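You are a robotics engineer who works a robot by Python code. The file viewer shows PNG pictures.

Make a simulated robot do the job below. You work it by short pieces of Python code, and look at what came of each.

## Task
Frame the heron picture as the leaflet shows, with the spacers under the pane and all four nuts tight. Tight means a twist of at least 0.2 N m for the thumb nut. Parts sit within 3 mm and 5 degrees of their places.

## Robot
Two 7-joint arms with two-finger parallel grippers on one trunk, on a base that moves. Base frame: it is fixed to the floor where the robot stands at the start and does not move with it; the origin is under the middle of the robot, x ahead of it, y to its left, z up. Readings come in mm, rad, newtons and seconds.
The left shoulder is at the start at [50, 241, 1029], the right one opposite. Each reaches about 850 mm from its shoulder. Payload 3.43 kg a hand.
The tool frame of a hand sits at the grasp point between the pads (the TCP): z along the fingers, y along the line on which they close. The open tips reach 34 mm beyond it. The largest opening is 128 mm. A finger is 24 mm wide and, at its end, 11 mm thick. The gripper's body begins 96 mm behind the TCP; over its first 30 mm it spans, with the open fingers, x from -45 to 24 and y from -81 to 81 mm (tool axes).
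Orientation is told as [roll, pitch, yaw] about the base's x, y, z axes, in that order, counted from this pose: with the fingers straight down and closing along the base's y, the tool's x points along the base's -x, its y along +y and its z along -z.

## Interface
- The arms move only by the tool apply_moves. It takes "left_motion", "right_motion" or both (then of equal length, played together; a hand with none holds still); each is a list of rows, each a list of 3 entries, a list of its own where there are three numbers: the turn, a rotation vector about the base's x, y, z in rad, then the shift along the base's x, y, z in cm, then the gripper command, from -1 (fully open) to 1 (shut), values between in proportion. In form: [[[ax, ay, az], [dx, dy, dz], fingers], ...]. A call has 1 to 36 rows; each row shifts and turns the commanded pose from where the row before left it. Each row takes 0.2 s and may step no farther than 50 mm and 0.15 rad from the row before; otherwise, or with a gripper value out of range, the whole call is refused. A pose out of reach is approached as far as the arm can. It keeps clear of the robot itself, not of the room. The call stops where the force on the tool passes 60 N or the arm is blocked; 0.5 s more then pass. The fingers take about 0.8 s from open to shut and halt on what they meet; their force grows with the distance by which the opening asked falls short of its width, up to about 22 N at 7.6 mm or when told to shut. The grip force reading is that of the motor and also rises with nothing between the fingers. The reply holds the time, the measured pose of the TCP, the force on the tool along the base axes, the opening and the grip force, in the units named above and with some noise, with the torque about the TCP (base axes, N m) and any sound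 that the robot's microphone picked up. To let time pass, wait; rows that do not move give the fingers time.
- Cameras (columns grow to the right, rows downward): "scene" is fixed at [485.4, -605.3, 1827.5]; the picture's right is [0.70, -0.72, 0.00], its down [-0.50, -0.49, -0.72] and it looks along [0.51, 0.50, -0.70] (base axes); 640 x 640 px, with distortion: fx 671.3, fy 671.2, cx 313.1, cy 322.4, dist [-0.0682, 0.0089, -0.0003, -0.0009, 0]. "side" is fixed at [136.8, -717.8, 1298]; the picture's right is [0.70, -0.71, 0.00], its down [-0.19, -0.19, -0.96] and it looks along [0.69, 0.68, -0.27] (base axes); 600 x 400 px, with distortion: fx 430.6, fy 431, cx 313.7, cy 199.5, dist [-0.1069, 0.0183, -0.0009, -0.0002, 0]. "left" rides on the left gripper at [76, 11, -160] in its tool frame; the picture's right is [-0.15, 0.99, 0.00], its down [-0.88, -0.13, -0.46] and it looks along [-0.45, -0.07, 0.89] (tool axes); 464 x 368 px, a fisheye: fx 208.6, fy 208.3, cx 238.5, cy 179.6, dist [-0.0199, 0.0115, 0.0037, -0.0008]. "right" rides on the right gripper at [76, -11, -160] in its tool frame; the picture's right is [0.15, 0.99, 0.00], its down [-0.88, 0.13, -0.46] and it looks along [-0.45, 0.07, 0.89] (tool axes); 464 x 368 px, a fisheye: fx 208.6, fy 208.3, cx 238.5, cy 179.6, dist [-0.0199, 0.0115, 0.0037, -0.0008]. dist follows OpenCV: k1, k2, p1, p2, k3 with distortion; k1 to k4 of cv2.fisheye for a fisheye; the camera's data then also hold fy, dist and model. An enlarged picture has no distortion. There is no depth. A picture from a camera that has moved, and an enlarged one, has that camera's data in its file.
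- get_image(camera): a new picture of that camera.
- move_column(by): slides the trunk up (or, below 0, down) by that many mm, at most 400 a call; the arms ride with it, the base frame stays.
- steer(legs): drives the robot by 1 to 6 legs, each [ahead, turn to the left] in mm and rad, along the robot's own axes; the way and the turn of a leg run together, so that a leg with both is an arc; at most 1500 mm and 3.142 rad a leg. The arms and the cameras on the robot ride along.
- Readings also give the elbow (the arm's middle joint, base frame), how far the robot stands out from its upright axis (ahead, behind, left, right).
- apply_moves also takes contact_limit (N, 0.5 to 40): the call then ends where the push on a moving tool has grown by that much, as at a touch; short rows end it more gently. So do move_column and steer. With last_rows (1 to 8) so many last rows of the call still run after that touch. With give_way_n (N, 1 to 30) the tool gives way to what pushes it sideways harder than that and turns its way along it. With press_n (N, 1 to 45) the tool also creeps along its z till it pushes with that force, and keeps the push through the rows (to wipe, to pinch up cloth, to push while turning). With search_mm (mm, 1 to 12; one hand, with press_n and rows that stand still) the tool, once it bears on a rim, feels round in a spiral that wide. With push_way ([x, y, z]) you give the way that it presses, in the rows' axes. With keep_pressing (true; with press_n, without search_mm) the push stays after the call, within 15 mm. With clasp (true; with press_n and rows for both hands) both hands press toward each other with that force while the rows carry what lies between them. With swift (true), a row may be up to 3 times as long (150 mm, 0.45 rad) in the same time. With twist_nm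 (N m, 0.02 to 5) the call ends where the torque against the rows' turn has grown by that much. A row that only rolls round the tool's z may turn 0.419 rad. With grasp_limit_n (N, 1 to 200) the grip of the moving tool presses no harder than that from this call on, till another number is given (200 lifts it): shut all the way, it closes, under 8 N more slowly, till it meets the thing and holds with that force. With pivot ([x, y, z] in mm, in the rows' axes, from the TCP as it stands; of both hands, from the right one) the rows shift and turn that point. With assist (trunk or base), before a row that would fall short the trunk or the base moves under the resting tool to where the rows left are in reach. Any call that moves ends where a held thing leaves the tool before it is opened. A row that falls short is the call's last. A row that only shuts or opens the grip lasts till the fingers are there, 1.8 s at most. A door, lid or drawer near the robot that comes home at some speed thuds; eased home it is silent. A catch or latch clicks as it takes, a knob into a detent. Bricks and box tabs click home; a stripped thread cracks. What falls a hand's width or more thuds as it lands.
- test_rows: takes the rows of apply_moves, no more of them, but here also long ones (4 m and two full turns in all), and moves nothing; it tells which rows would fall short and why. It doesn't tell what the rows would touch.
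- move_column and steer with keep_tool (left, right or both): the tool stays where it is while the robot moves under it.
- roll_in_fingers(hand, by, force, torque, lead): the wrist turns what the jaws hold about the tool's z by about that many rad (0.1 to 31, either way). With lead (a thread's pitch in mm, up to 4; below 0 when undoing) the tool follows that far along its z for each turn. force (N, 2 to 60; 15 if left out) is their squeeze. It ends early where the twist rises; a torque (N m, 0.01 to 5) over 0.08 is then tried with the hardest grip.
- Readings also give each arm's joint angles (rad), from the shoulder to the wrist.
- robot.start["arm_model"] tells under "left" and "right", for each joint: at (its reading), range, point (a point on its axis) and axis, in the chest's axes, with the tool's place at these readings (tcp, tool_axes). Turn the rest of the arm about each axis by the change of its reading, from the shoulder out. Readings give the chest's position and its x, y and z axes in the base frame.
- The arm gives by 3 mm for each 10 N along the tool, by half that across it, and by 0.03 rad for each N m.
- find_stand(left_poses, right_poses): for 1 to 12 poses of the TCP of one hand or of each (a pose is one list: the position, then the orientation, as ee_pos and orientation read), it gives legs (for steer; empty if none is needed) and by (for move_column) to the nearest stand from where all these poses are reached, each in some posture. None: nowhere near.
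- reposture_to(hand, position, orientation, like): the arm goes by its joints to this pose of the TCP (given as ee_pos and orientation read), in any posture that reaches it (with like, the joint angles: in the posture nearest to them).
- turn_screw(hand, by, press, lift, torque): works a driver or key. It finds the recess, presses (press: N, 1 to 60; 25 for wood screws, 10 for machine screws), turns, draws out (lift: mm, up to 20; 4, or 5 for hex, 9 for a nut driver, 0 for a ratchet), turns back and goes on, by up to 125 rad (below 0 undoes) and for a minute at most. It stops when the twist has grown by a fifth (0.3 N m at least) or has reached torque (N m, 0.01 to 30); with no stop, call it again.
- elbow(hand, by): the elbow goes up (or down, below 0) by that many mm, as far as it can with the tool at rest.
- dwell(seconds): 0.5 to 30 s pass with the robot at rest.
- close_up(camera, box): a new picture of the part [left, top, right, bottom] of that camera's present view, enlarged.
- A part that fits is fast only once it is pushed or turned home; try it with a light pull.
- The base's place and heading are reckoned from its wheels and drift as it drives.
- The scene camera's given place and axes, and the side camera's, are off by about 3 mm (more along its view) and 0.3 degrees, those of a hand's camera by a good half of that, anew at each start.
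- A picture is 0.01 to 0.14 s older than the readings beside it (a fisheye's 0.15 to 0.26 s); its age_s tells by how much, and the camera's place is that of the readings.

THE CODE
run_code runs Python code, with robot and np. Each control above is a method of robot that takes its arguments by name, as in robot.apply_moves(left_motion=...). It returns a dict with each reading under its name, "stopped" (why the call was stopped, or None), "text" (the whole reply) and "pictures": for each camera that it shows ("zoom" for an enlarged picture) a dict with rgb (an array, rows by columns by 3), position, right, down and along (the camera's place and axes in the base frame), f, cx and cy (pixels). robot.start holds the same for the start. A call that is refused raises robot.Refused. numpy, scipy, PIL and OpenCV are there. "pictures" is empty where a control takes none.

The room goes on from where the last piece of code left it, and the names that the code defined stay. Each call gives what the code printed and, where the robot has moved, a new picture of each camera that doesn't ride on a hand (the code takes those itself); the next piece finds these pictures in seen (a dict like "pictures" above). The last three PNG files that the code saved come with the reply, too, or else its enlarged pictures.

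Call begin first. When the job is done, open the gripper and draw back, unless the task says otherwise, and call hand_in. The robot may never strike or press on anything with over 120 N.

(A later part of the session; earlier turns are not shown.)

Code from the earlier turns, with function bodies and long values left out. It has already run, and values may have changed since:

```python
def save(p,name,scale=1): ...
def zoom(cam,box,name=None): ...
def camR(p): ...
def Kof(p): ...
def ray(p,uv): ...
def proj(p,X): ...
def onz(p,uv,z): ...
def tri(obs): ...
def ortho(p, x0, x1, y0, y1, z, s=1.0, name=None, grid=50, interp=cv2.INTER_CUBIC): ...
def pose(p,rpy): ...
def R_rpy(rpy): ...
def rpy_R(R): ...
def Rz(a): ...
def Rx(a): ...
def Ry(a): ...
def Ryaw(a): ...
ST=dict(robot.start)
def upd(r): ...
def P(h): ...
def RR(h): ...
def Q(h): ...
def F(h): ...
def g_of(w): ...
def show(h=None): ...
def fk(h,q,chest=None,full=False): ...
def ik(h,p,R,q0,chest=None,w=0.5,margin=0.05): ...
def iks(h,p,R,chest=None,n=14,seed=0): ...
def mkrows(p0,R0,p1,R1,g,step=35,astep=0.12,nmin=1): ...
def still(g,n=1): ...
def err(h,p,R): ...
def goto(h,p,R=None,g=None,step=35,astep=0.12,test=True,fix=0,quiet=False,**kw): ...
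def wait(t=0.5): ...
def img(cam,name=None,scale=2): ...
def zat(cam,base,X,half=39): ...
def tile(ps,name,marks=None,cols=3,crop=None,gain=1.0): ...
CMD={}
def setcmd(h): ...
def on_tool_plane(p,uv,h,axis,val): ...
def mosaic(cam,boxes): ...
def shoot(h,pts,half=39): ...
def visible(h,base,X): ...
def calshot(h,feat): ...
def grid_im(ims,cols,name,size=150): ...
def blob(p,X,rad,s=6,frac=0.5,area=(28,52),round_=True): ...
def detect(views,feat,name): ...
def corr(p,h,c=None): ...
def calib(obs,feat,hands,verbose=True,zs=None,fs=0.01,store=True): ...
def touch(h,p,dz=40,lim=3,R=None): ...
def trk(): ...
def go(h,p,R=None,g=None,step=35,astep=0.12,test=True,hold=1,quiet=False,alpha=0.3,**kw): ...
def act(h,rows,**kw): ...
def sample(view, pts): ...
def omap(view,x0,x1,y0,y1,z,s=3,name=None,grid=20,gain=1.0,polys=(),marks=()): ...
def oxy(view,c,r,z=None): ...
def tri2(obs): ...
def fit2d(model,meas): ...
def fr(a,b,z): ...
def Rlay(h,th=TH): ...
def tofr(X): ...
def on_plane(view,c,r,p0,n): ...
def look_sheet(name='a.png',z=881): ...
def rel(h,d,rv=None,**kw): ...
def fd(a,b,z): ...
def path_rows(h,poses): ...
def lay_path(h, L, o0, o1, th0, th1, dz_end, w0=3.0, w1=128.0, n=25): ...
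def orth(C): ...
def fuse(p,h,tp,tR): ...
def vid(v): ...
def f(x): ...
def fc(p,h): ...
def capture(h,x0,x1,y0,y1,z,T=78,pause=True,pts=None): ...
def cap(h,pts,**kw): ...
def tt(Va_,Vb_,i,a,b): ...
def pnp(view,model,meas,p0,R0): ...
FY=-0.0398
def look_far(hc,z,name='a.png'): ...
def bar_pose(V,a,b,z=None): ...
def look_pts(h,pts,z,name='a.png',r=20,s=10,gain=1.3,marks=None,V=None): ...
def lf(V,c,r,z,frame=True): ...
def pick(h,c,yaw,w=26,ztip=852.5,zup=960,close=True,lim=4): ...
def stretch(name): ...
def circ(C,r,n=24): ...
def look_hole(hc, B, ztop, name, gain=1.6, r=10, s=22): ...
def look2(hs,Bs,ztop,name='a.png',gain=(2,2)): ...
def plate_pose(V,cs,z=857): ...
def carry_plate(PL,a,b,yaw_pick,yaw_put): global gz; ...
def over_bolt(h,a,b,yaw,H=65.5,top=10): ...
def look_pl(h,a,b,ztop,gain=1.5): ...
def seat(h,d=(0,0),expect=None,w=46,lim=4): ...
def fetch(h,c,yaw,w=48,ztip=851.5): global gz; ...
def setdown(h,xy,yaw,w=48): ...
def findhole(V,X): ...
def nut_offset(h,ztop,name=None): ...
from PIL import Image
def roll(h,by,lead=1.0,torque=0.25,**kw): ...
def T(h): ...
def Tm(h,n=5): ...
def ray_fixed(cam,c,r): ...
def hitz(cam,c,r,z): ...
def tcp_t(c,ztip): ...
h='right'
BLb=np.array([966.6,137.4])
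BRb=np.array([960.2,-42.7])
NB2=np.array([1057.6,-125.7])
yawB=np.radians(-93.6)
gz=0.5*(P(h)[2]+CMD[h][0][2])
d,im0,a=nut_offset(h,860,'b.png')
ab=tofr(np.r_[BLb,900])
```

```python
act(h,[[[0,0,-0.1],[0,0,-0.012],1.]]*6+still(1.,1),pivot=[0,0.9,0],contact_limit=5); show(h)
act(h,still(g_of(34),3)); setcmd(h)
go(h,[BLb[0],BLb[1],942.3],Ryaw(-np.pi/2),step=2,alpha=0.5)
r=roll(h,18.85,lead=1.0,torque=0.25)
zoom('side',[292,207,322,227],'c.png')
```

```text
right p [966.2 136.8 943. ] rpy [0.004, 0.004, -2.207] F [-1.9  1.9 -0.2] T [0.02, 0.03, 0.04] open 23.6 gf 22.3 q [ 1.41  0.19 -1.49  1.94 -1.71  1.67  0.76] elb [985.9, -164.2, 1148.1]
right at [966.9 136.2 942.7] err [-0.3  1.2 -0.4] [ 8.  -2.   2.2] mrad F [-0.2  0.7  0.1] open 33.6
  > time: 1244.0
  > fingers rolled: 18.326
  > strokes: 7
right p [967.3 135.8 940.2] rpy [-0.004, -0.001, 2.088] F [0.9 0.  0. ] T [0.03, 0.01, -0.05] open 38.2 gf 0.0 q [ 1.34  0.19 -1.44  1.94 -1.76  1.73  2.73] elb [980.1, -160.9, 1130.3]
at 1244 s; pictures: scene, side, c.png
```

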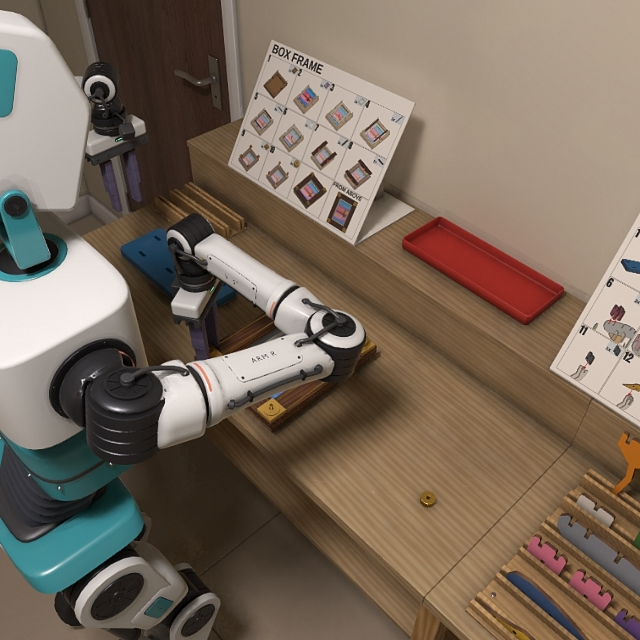

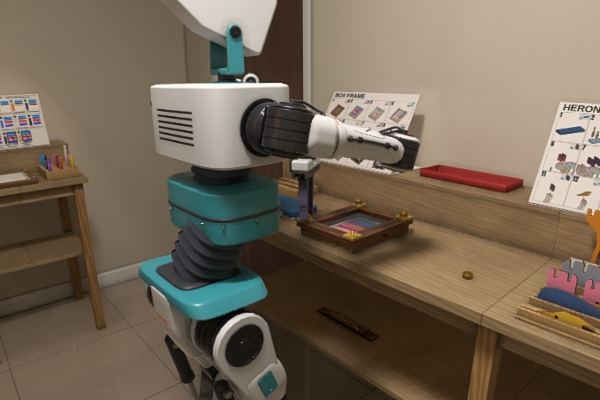

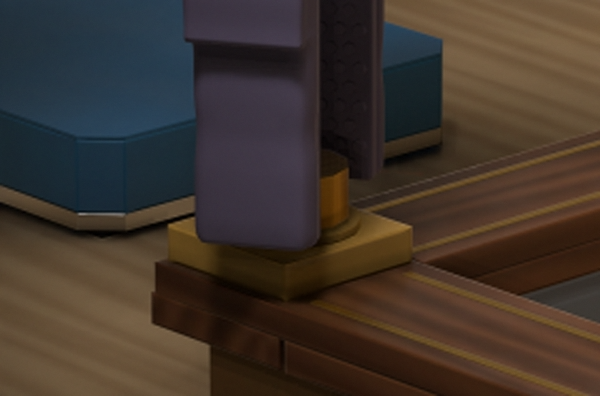

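```python
go(h,[966.7,136.9,939.7],Ryaw(2.3),step=2,alpha=0.5,contact_limit=3)
r=roll(h,9,lead=1.0,torque=0.33)
zoom('side',[292,207,322,227],'c.png')
```

```text
right at [964.1 137.3 938.6] err [ 2.6 -0.4  1.1] [-1.5 -1.3 -4. ] mrad F [ 0.   0.8 -0.3] open 38.2
STOPPED it turns too hard, or the strokes slip, at about 0.25 N m
  > time: 1280.0
  > fingers rolled: 5.742
  > strokes: 4
  > stopped: it turns too hard, or the strokes slip, at about 0.25 N m
right p [966.6 136.5 937.8] rpy [-0.001, 0.0, 2.738] F [-0.1  0.2 -0.2] T [0.0, 0.02, 0.0] open 37.6 gf 0.0 q [ 1.38  0.19 -1.49  1.93 -1.73  1.68  2.09] elb [983.0, -160.7, 1141.6]
at 1280 s; pictures: scene, side, c.png
```

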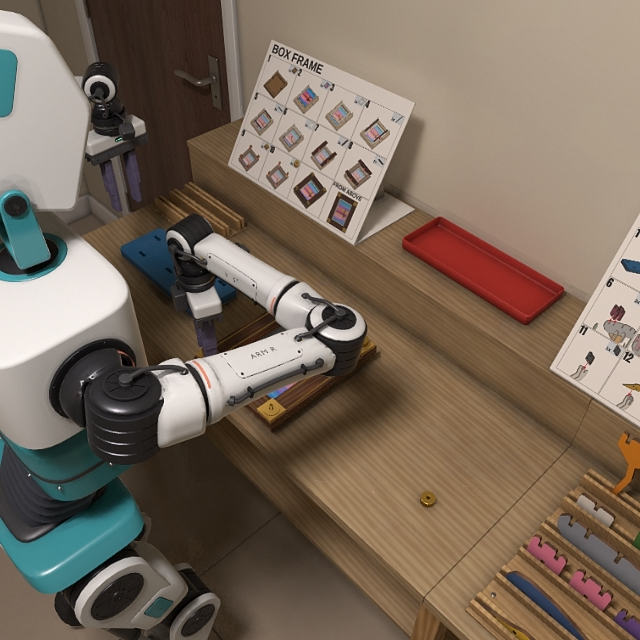

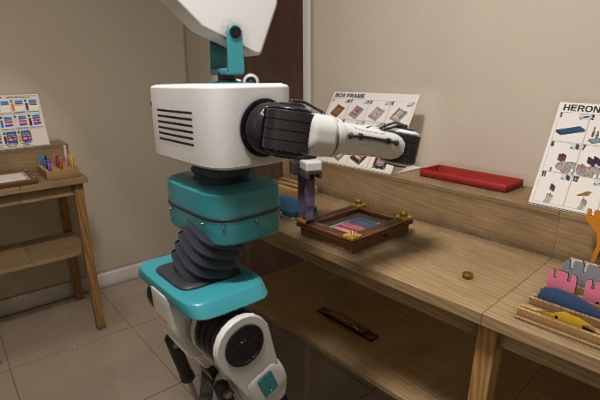

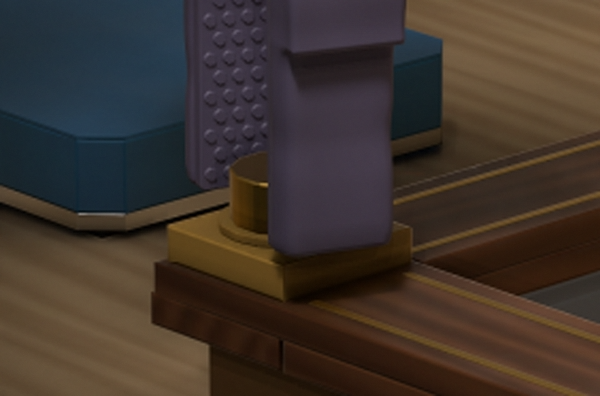

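```python
def nip(h,n=6,da=0.03):
    act(h,still(1.,6)); t0=T(h); f0=F(h); o0=ST[h+'_opening']
    act(h,[[[0,0,-da],[0,0,0],1.]]*n); t=T(h); print('nip: before',t0,f0,o0,'after',t,F(h),ST[h+'_opening'],P(h),ST[h+'_orientation'])
    act(h,still(g_of(36),4)); setcmd(h); return t[2]
rel(h,[0,0,1.2],quiet=True)
p0=zoom('side',[292,207,322,227])['rgb']
t=nip(h)
if t<0.29: t=nip(h)
p1=zoom('side',[292,207,322,227])['rgb']
Image.fromarray(np.hstack([p0,p1])).save('a.png')
```

```text
nip: before [-0.02 -0.01  0.01] [ 1.  -0.1  0.1] 22.4 after [ 0.05 -0.02  0.27] [-0.2  0.2  0.4] 22.4 [965.6 136.4 940.2] [-0.001, 0.001, 2.567]
nip: before [0.03 0.   0.  ] [0.8 0.  0.1] 22.5 after [0.02 0.   0.3 ] [ 0.6 -0.6  0.3] 22.5 [965.7 136.4 940.2] [0.0, 0.0, 2.389]
at 1290 s; pictures: scene, side, a.png
```

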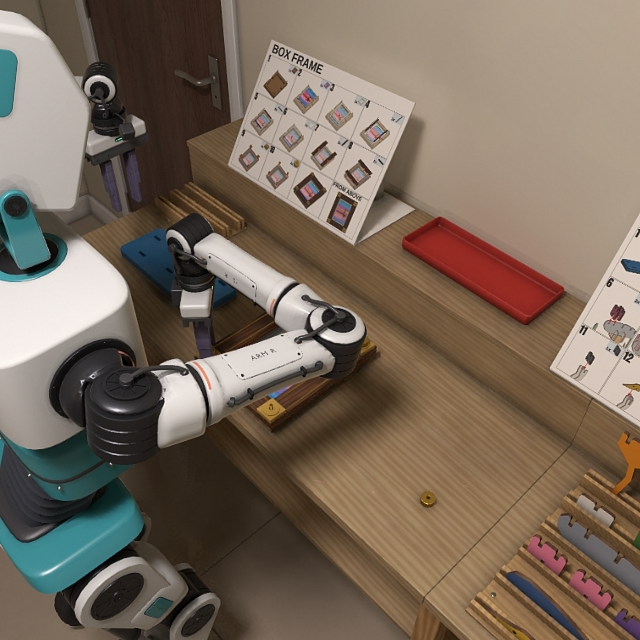

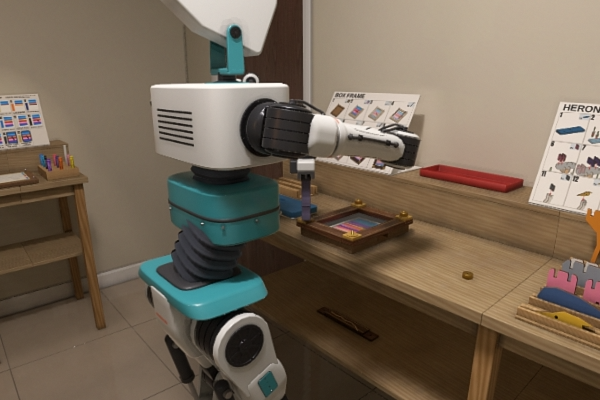

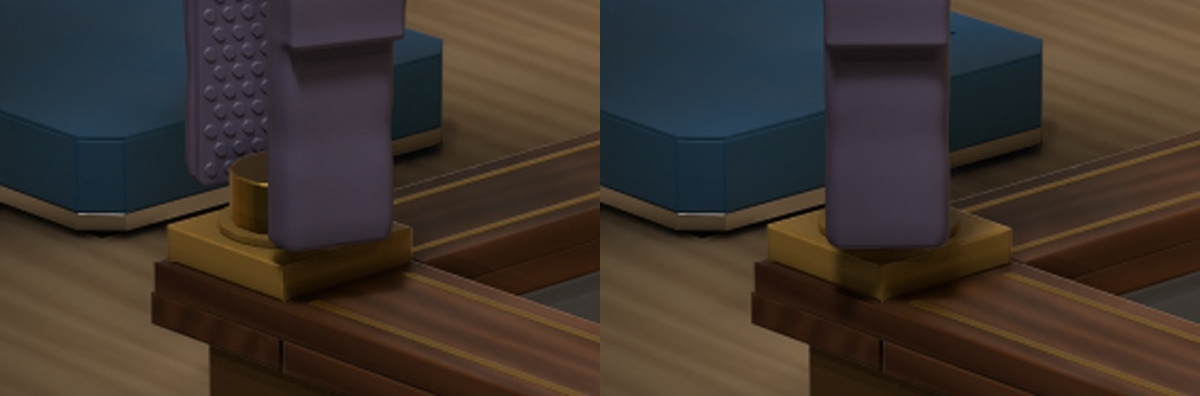

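```python
rel(h,[0,0,35],step=10,quiet=True)
go(h,[BLb[0],BLb[1],985],Ryaw(-np.pi/2+FY),g=g_of(60),quiet=True); print(Q(h))
C=np.r_[BLb,900.5]; V=cap(h,[C])
Image.fromarray(omap(V,C[0]-35,C[0]+35,C[1]-35,C[1]+35,900.5,10,grid=0,gain=1.3)).save('b.png')
go(h,[ND[0],ND[1],995],Ryaw(-np.pi/2),g=g_of(38),quiet=True)
go(h,[ND[0],ND[1],945],step=15)
d,im,a=nut_offset(h,860,'a.png'); print(d,a,Q(h))
```

```text
[ 1.5   0.18 -1.45  1.93 -1.6   1.7   0.17]
Traceback (most recent call last):
  File "code149", line 5, in <module>
    go(h,[ND[0],ND[1],995],Ryaw(-np.pi/2),g=g_of(38),quiet=True)
          ^^
NameError: name 'ND' is not defined
at 1296 s; pictures: scene, side, b.png
```

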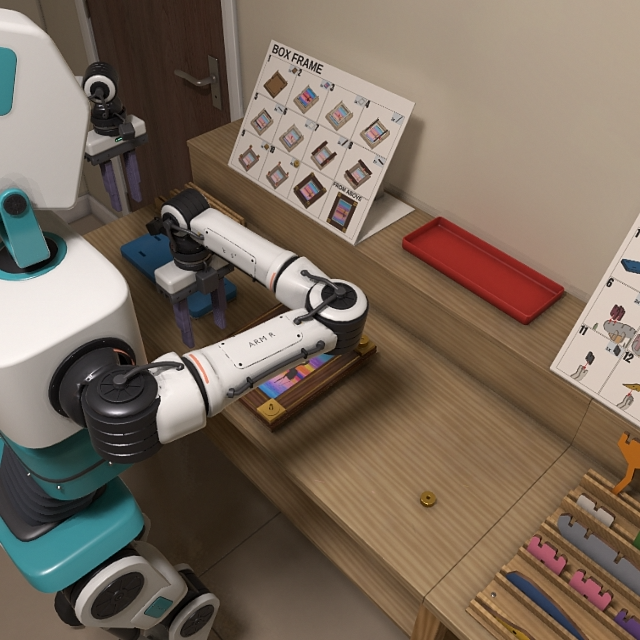

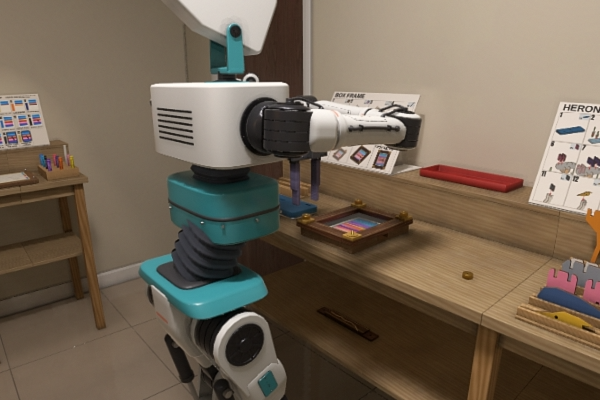

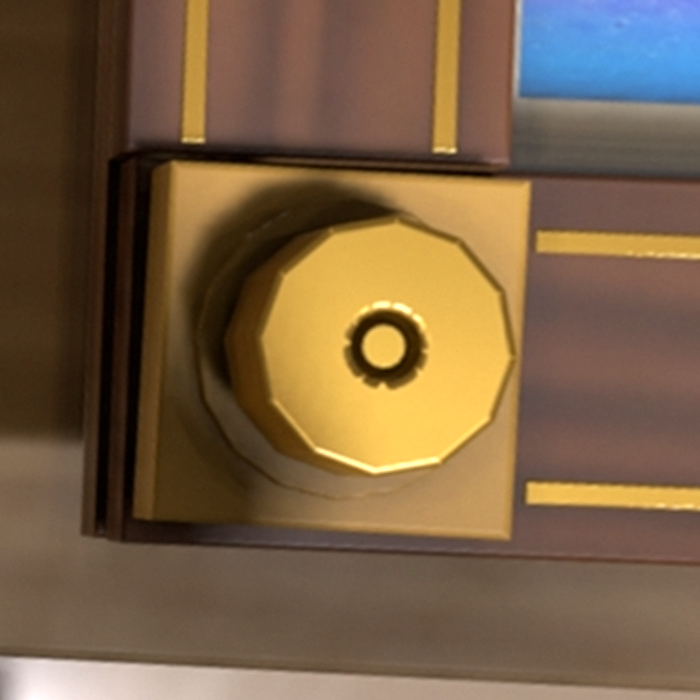

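```python
ND=np.array([1033.2,-336.5])
go(h,[ND[0],ND[1],995],Ryaw(-np.pi/2),g=g_of(38),quiet=True)
go(h,[ND[0],ND[1],945],step=15)
d,im,a=nut_offset(h,860,'a.png'); print(d,a,Q(h))
```

```text
right at [1032.1 -334.9  943.8] err [ 1.1 -1.6  1.2] [-1.5 -0.6  0. ] mrad F [ 1.5 -0.5 -0.6] open 38.4
None 0 [ 1.28  1.39 -1.31  1.77 -1.62  1.55 -1.24]
at 1301 s; pictures: scene, side, a.png
```

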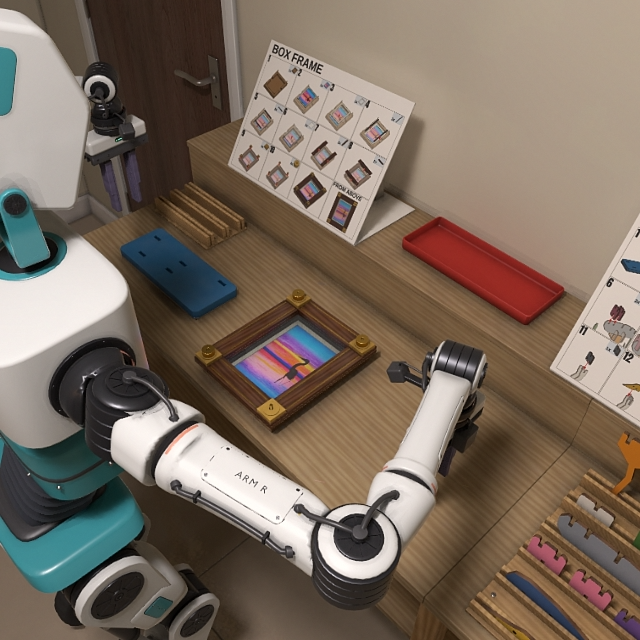

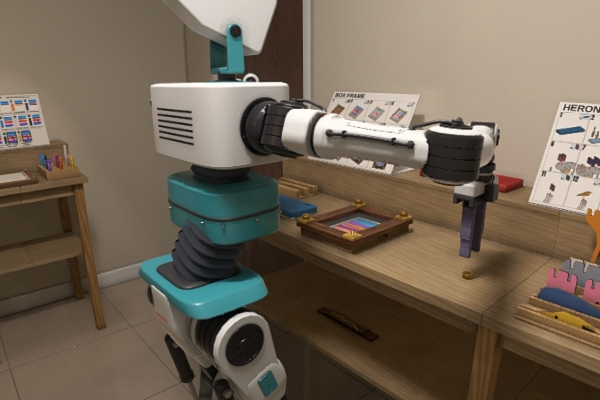

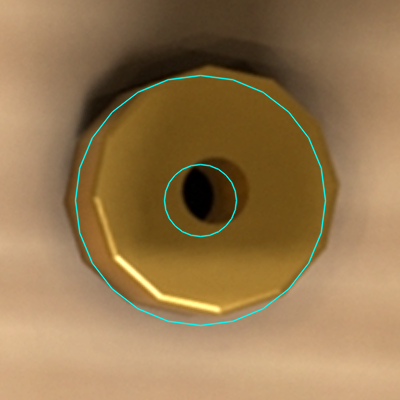

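```python
yawD=np.radians(-102.3)
pick(h,[1033.1,-336.5],yawD,w=38,ztip=852,close=False,zup=940)
d,im,a=nut_offset(h,860,'a.png'); print(d,a,Q(h))
```

```text
right at [1034.4 -335.6  884.8] err [-1.3 -0.9  1.2] [0.1 5.1 2.5] mrad F [ 0.1 -0.9  0.8] open 38.4
None 0 [ 1.17  1.36 -1.35  1.74 -1.68  1.4  -1.02]
at 1307 s; pictures: scene, side, a.png
```

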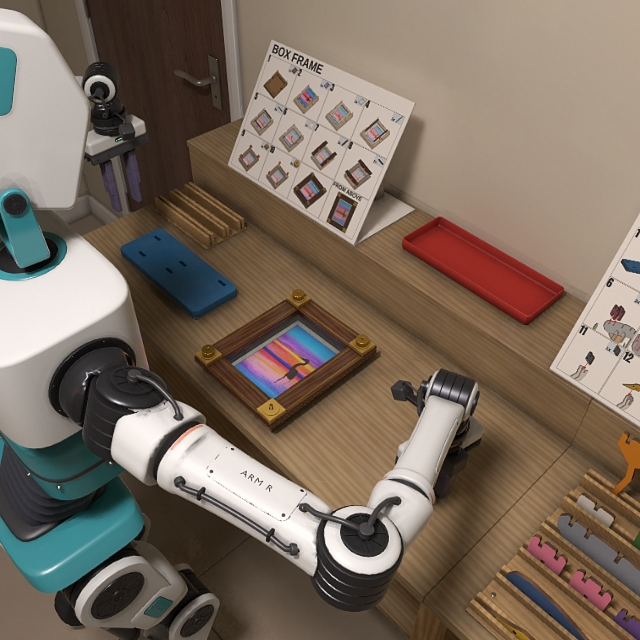

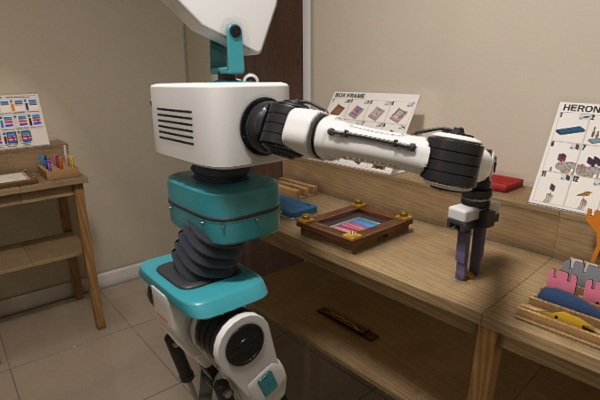

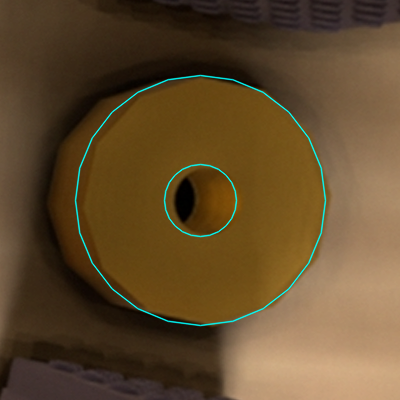

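```python
act(h,still(1.,4)); print(ST[h+'_opening'],F(h),P(h))
gz=0.5*(P(h)[2]+CMD[h][0][2]); print(gz)
d,im0,a=nut_offset(h,860,'b.png'); print(d)
rel(h,[0,0,25],step=8,quiet=True); rel(h,[0,0,70],step=20,quiet=True)
ab=tofr(np.r_[BRb,900]); print(ab)
V=over_bolt(h,ab[0],ab[1],-np.pi/2,H=65)
zoom('side',[337,222,367,242],'c.png')
```

```text
23.1 [ 0.  -0.1  0.3] [1034.3 -335.5  884.8]
885.22
None
[-115.4   -90.19  900.  ]
right at [959.  -43.8 950.8] err [ 1.2   1.1  -0.58] [-0.1  1.1  1.2] mrad F [ 0.1  0.9 -0.4] open 22.5
[ 1.39  0.83 -1.43  2.29 -1.66  1.66 -0.11]
right cam [ 950.29   33.44 1110.27] bolt-top shift px (col,row) if aligned [-105.9   13.8]
at 1316 s; pictures: scene, side, b.png, a.png, c.png
```

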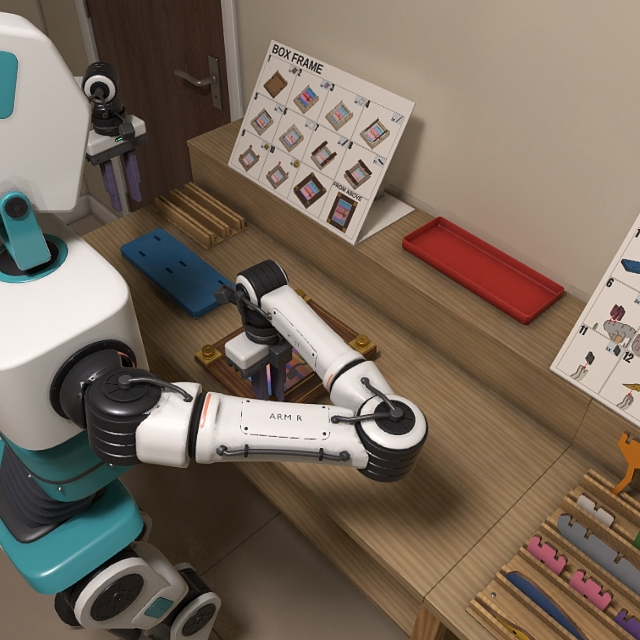

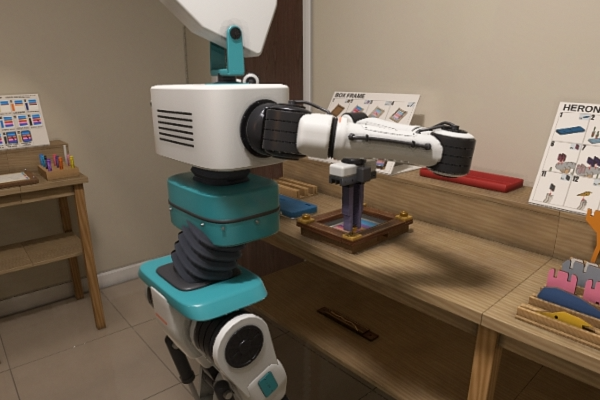

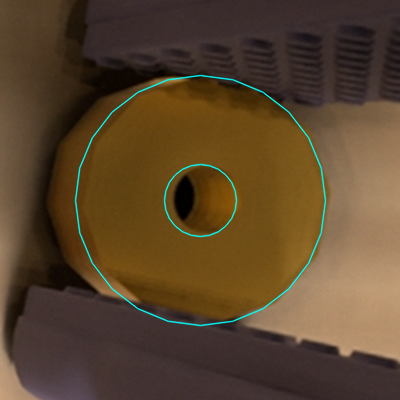

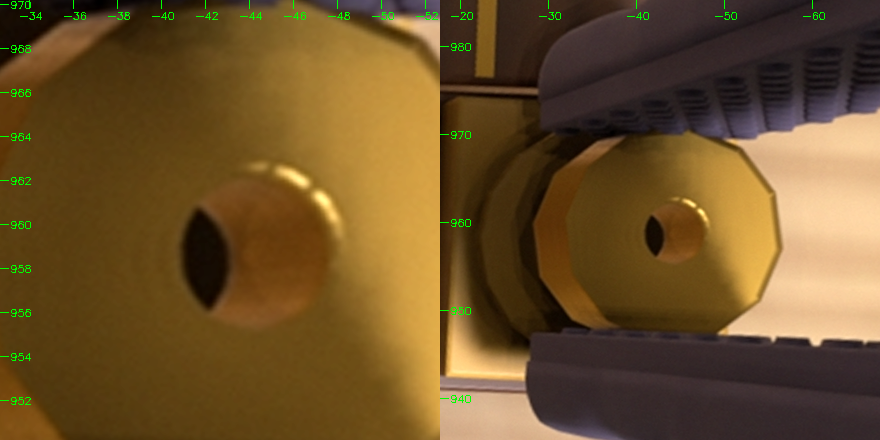

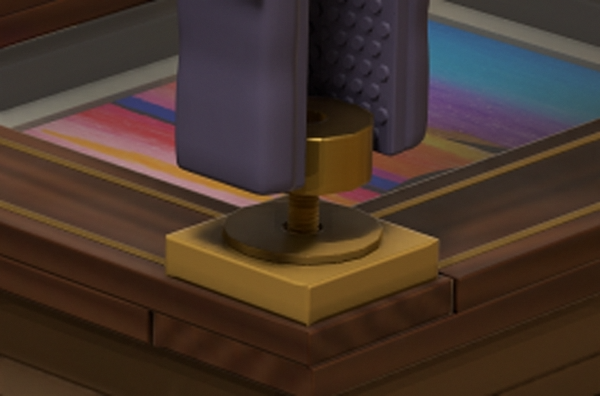

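```python
rel(h,[1.3,1.5,0])
V=look_pl(h,ab[0],ab[1],925)
zoom('side',[337,222,367,242],'c.png')
```

```text
right at [960.1 -40.1 951. ] err [ 0.8  -1.65 -0.49] [-0.1  0.5  0.6] mrad F [-0.1  0.5 -0.6] open 22.5
right cam [ 951.89   35.74 1110.02] bolt-top shift px (col,row) if aligned [-109.2   11.6]
at 1318 s; pictures: scene, side, a.png, c.png
```

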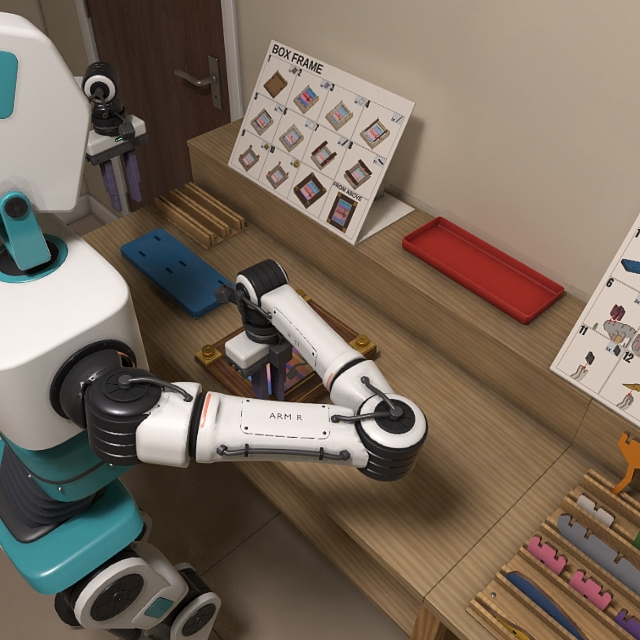

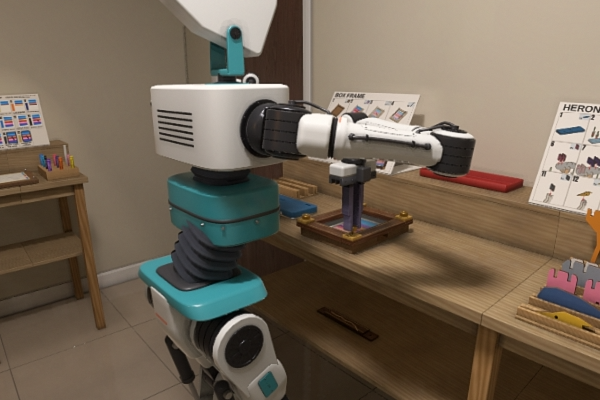

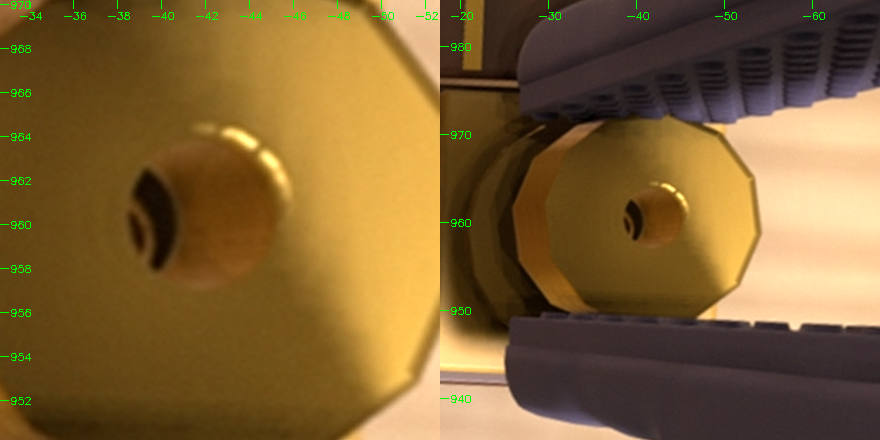

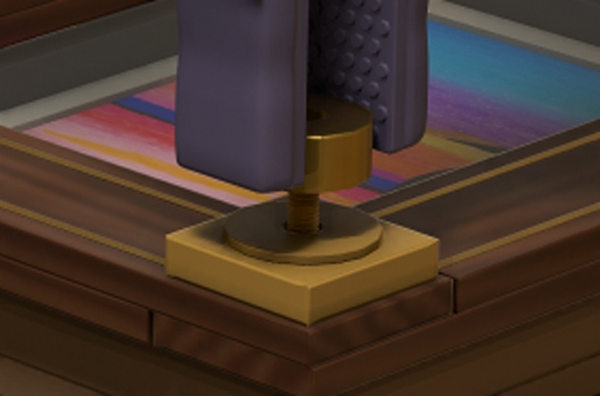

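```python
rel(h,[-0.7,-0.4,-1],quiet=True,contact_limit=3)
r=rel(h,[0,0,-9.5],step=0.7,contact_limit=3)
print('height',P(h)[2]-gz)
zoom('side',[337,222,367,242],'c.png')
```

```text
STOPPED: stopped in row 10 (right hand): the force on the tool changed by as much as was asked; the commanded pose now 
right at [960.8 -42.6 943.6] err [-0.6   0.45 -3.59] [-0.1  0.5  0.6] mrad F [ 0.8  0.5 -0.6] open 22.5
height 58.379999999999995
at 1321 s; pictures: scene, side, c.png
```

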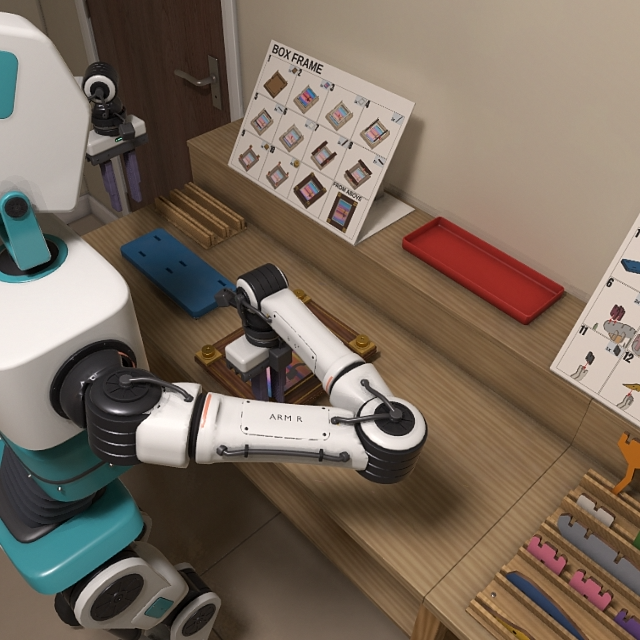

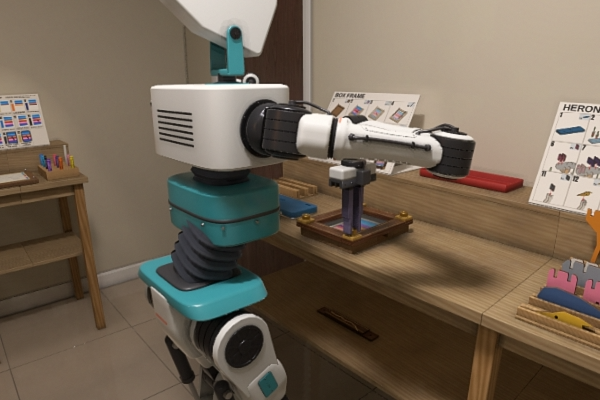

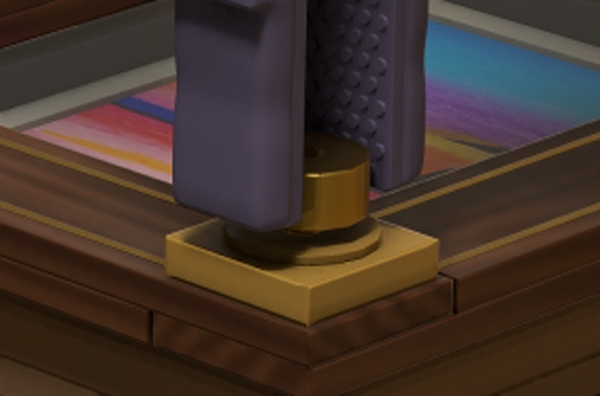

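```python
act(h,[[[0,0,-0.1],[0,0,-0.015],1.]]*6+still(1.,1),contact_limit=5); show(h)
act(h,still(g_of(34),3)); setcmd(h)
go(h,[BRb[0],BRb[1],942.3],Ryaw(-np.pi/2),step=2,alpha=0.5)
r=roll(h,18.85,lead=1.0,torque=0.25)
zoom('side',[337,222,367,242],'c.png')
```

```text
right p [960.6 -42.2 943.6] rpy [0.003, -0.001, -2.216] F [ 0.   0.4 -0.6] T [-0.02, -0.03, 0.07] open 22.5 gf 22.1 q [ 1.35  0.82 -1.41  2.29 -1.69  1.67  0.48] elb [894.3, -330.9, 1154.5]
right at [959.  -42.1 941.5] err [ 1.2 -0.6  0.8] [ 1.   6.  -4.8] mrad F [ 0.5 -0.9  0.3] open 34.5
  > time: 1392.7
  > fingers rolled: 18.85
  > strokes: 8
right p [959.9 -42.3 938.4] rpy [0.003, 0.011, -1.573] F [ 0.3 -1.   0.2] T [0.0, 0.01, 0.02] open 37.4 gf 0.1 q [ 1.12  0.8  -1.18  2.29 -1.77  1.8  -0.2 ] elb [883.5, -327.0, 1108.4]
at 1393 s; pictures: scene, side, c.png
```

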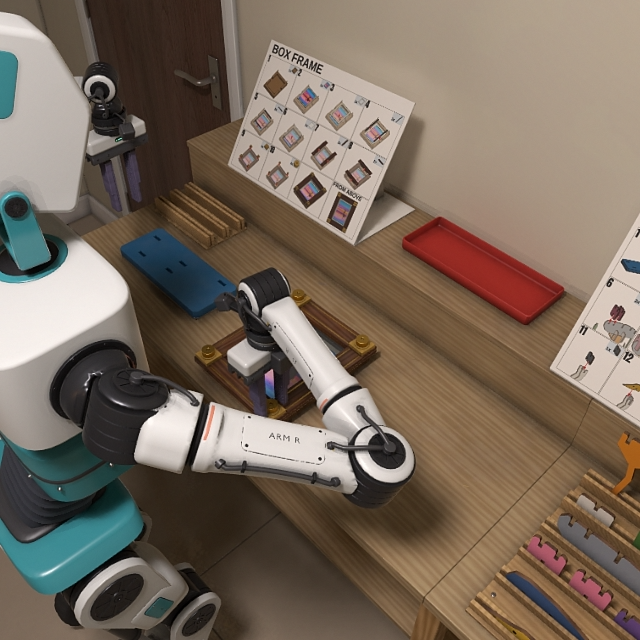

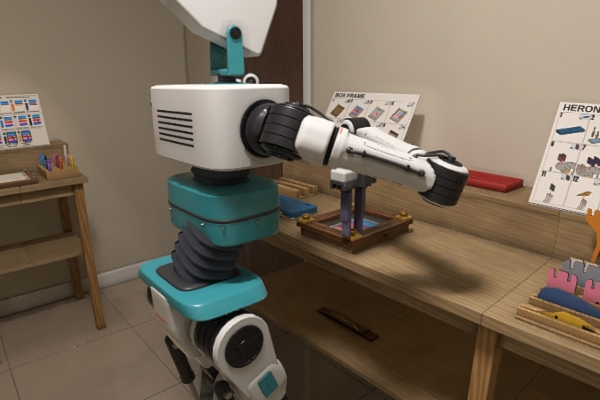

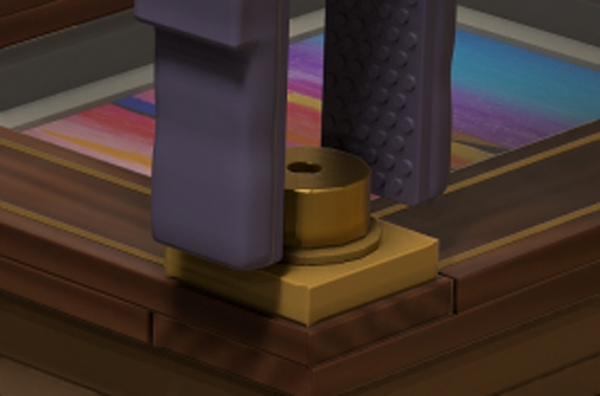

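```python
go(h,[BRb[0],BRb[1],939.9],Ryaw(-np.pi/2),step=2,alpha=0.5,contact_limit=3)
r=roll(h,9,lead=1.0,torque=0.33)
p0=zoom('side',[337,222,367,242])['rgb']
if r['stopped']:
    if P(h)[2]<938.6: rel(h,[0,0,0.8],quiet=True)
    for k in range(3):
        if nip(h)>=0.29: break
p1=zoom('side',[337,222,367,242])['rgb']
Image.fromarray(np.hstack([p0,p1])).save('a.png')
```

```text
right at [960.1 -44.6 939.5] err [0.1 1.9 0.4] [-4.  -5.   3.2] mrad F [ 0.7  0.1 -0.8] open 37.4
STOPPED it turns too hard, or the strokes slip, at about 0.28 N m
  > time: 1430.6
  > fingers rolled: 6.597
  > strokes: 5
  > stopped: it turns too hard, or the strokes slip, at about 0.28 N m
right p [959.9 -44.  937.8] rpy [-0.002, 0.002, -2.451] F [ 0.1 -0.4 -0.1] T [-0.02, 0.0, -0.01] open 37.4 gf 0.0 q [ 1.07  0.77 -1.12  2.29 -1.78  1.86  0.68] elb [884.1, -323.0, 1091.6]
nip: before [ 0.02  0.01 -0.03] [-0.5 -0.9 -0.1] 22.6 after [ 0.02 -0.01  0.28] [0.1 0.2 0.4] 22.5 [960.1 -42.8 939.6] [-0.003, 0.004, -2.623]
nip: before [0.02 0.01 0.05] [0.1 0.1 1.4] 22.2 after [0.03 0.   0.32] [-1.4  2.1  0.1] 22.2 [960.1 -42.8 939.6] [-0.002, 0.002, -2.802]
at 1440 s; pictures: scene, side, a.png
```

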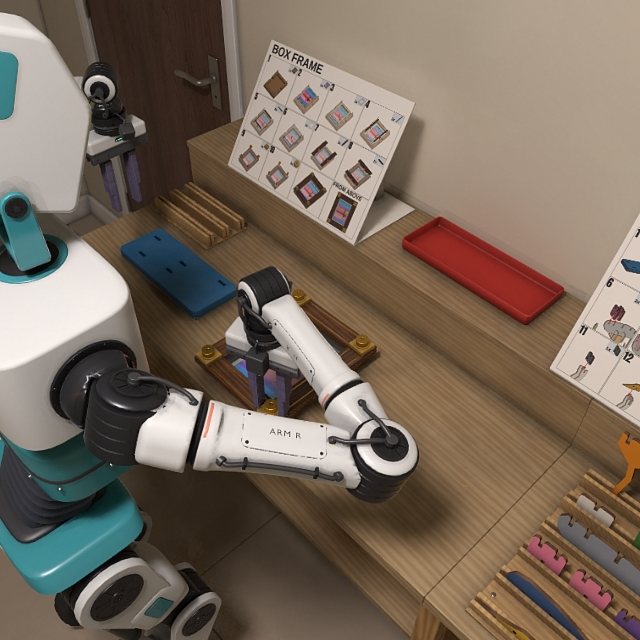

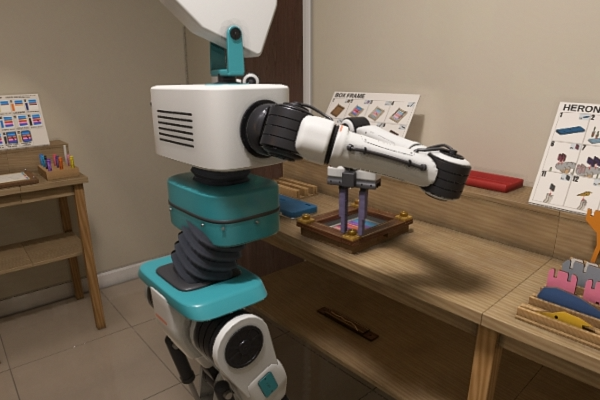

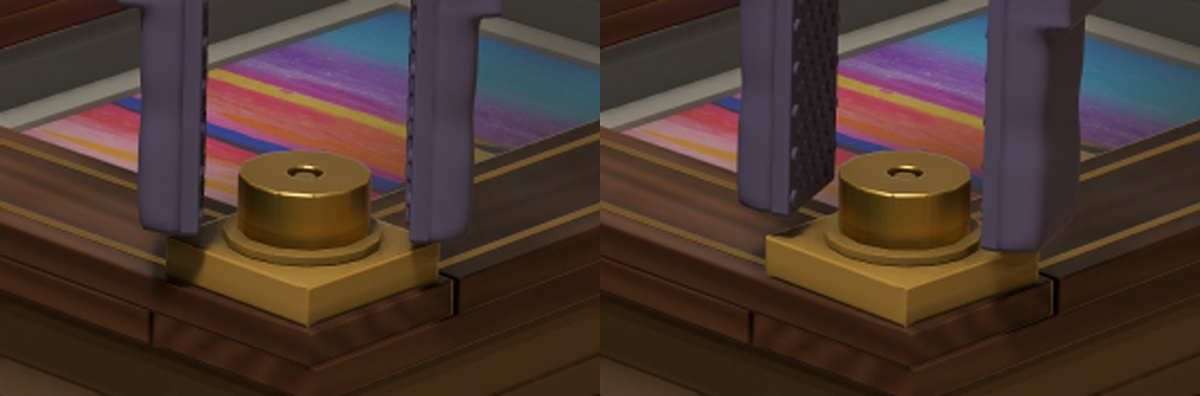

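```python
def plate_img(h,C,s=10):
    C=np.r_[C[:2],900.5]; V=cap(h,[C])
    return omap(V,C[0]-32,C[0]+32,C[1]-32,C[1]+32,900.5,s,grid=0,gain=1.3)
rel(h,[0,0,35],step=10,quiet=True)
go(h,[BRb[0],BRb[1],985],Ryaw(-np.pi/2+FY),g=g_of(60),quiet=True); print(Q(h))
Image.fromarray(plate_img(h,BRb)).save('b.png')
TRb=np.array([1190.2,-52.0])
go(h,[TRb[0],TRb[1],985],quiet=False); print(Q(h))
Image.fromarray(plate_img(h,TRb)).save('c.png')
go(h,[TRb[0],TRb[1],960],g=g_of(38),step=8,contact_limit=3,alpha=0.5)
d,im,a=nut_offset(h,912.5,'a.png'); print(d)
```

```text
[ 1.34  0.8  -1.23  2.29 -1.58  1.8  -0.11]
right at [1188.6  -52.8  986. ] err [ 1.6  0.8 -1. ] [-2.9 -1.9  1.3] mrad F [-0.4  0.2 -0.2] open 60.4
[ 1.5   0.46 -1.36  1.28 -1.68  1.73 -0.77]
right at [1191.6  -52.8  959.6] err [-1.4  0.8  0.4] [-0.  -1.4  0.9] mrad F [1.2 0.5 0.1] open 38.5
[-0.95 -0.14]
at 1450 s; pictures: scene, side, b.png, c.png, a.png
```

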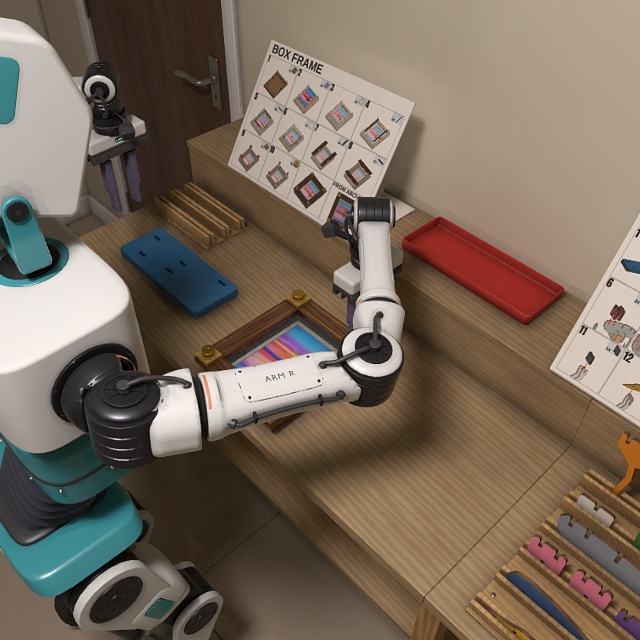

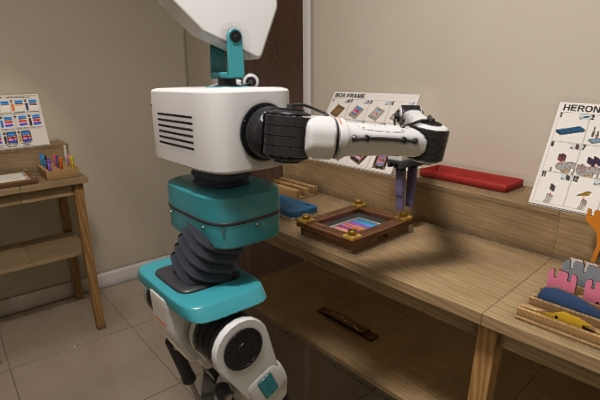

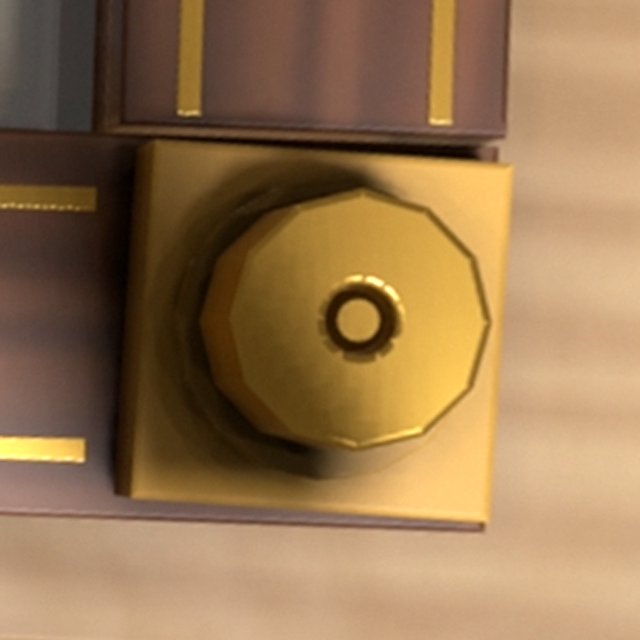

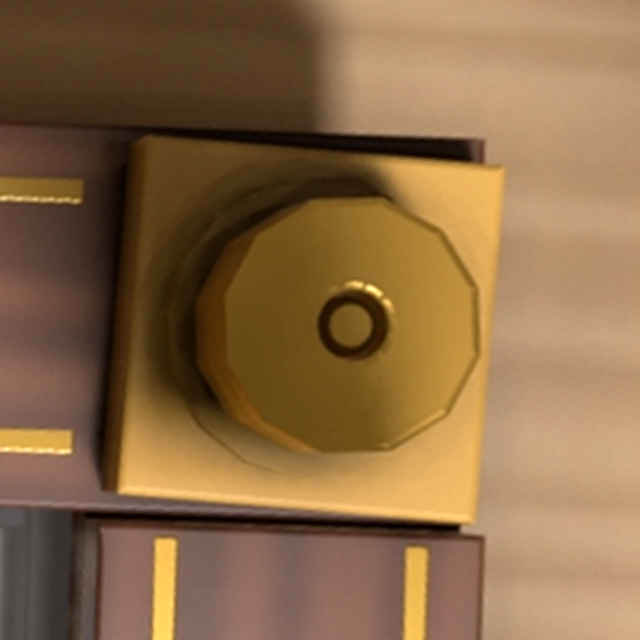

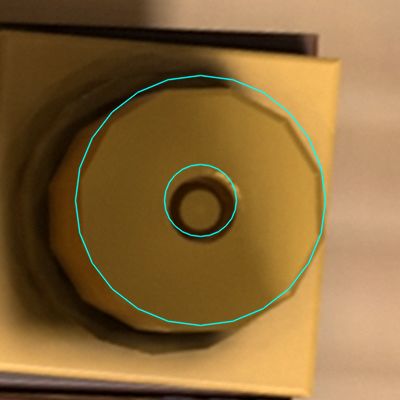

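```python
TRb=P(h)[:2]+d; print(TRb)
go(h,[TRb[0],TRb[1],955],Ryaw(np.radians(-181)),step=4,quiet=True,alpha=0.5)
go(h,[TRb[0],TRb[1],945],step=3,contact_limit=3,alpha=0.5,quiet=True)
go(h,[TRb[0],TRb[1],939.3],step=2,contact_limit=3,alpha=0.5); print(Q(h))
act(h,still(1.,6)); show(h)
for k in range(8):
    act(h,[[[0,0,0.05],[0,0,0.0008],1.]]*6); print(k,T(h),F(h),ST[h+'_orientation'],ST[h+'_opening'])
    if abs(T(h)[2])<0.07 and k>=2: break
act(h,[[[0,0,0.1],[0,0,0.0016],1.]]*5); print(T(h),F(h),ST[h+'_orientation'],Q(h))
act(h,still(g_of(48),4)); setcmd(h)
zoom('side',[395,205,420,222],'a.png')
```

```text
[1190.85  -52.94]
right at [1191.1  -52.3  938.2] err [-0.25 -0.64  1.1 ] [ 1.  -0.8  0.8] mrad F [-0.8  0.6  0.9] open 38.5
[ 1.4   0.45 -1.33  1.27 -1.77  1.68  0.76]
right p [1190.   -53.3  938.7] rpy [0.003, -0.003, 3.127] F [-0.8  2.6  0.6] T [0.08, -0.04, 0.01] open 24.0 gf 21.7 q [ 1.4   0.45 -1.33  1.27 -1.77  1.68  0.76] elb [958.9, -241.8, 1149.9]
0 [ 0.06  0.01 -0.03] [1.4 3.1 1.4] [-0.004, 0.003, -2.865] 23.3
1 [ 0.04 -0.12 -0.27] [-1.   3.4  0.2] [-0.004, -0.001, -2.565] 22.7
2 [ 0.25  0.05 -0.2 ] [ 0.7  3.4 -0.1] [0.001, 0.001, -2.267] 22.7
3 [ 0.11  0.16 -0.2 ] [-0.8  5.6 -0.7] [-0.002, 0.004, -1.965] 22.7
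4 [ 0.14  0.18 -0.14] [-1.8  5.5  0.6] [0.0, 0.003, -1.666] 22.7
5 [ 0.16  0.19 -0.13] [-1.6  5.8  0. ] [-0.002, 0.006, -1.362] 22.7
6 [ 0.15  0.1  -0.12] [-3.2  3.3 -0.5] [0.0, 0.006, -1.069] 22.7
7 [ 0.19  0.13 -0.09] [-3.6  1.9  0.6] [-0.001, 0.004, -0.766] 22.7
[-0.01  0.14 -0.04] [-5.3  2.4  2.8] [0.002, 0.005, -0.258] [ 1.46  0.47 -1.45  1.28 -1.68  1.61 -2.12]
at 1473 s; pictures: scene, side, a.png
```

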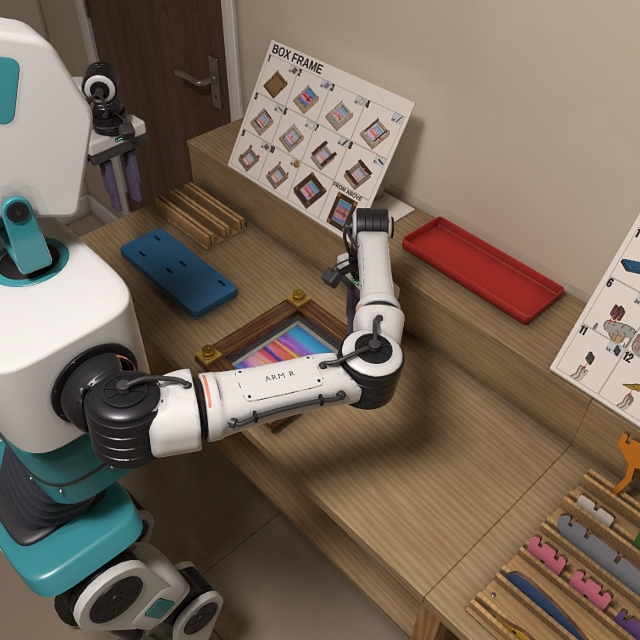

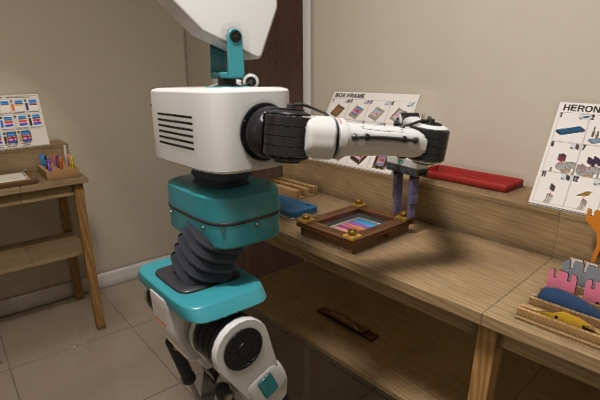

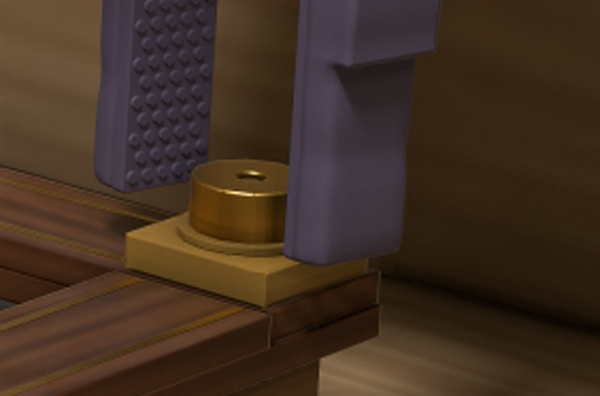

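```python
rel(h,[0,0,35],step=10,quiet=True)
go(h,[TRb[0],TRb[1],985],Ryaw(-np.pi/2+FY),g=g_of(60),quiet=True)
Image.fromarray(plate_img(h,TRb)).save('c.png')
go(h,[TRb[0],TRb[1],960],g=g_of(48),step=8,contact_limit=3,alpha=0.5)
d,im,a=nut_offset(h,912.8,'a.png'); print(d)
```

```text
right at [1192.3  -55.2  960.5] err [-1.45  2.26 -0.5 ] [ 6.5 -1.3  3.3] mrad F [0.9 0.  0.3] open 48.5
[-2.64  2.83]
at 1479 s; pictures: scene, side, c.png, a.png
```

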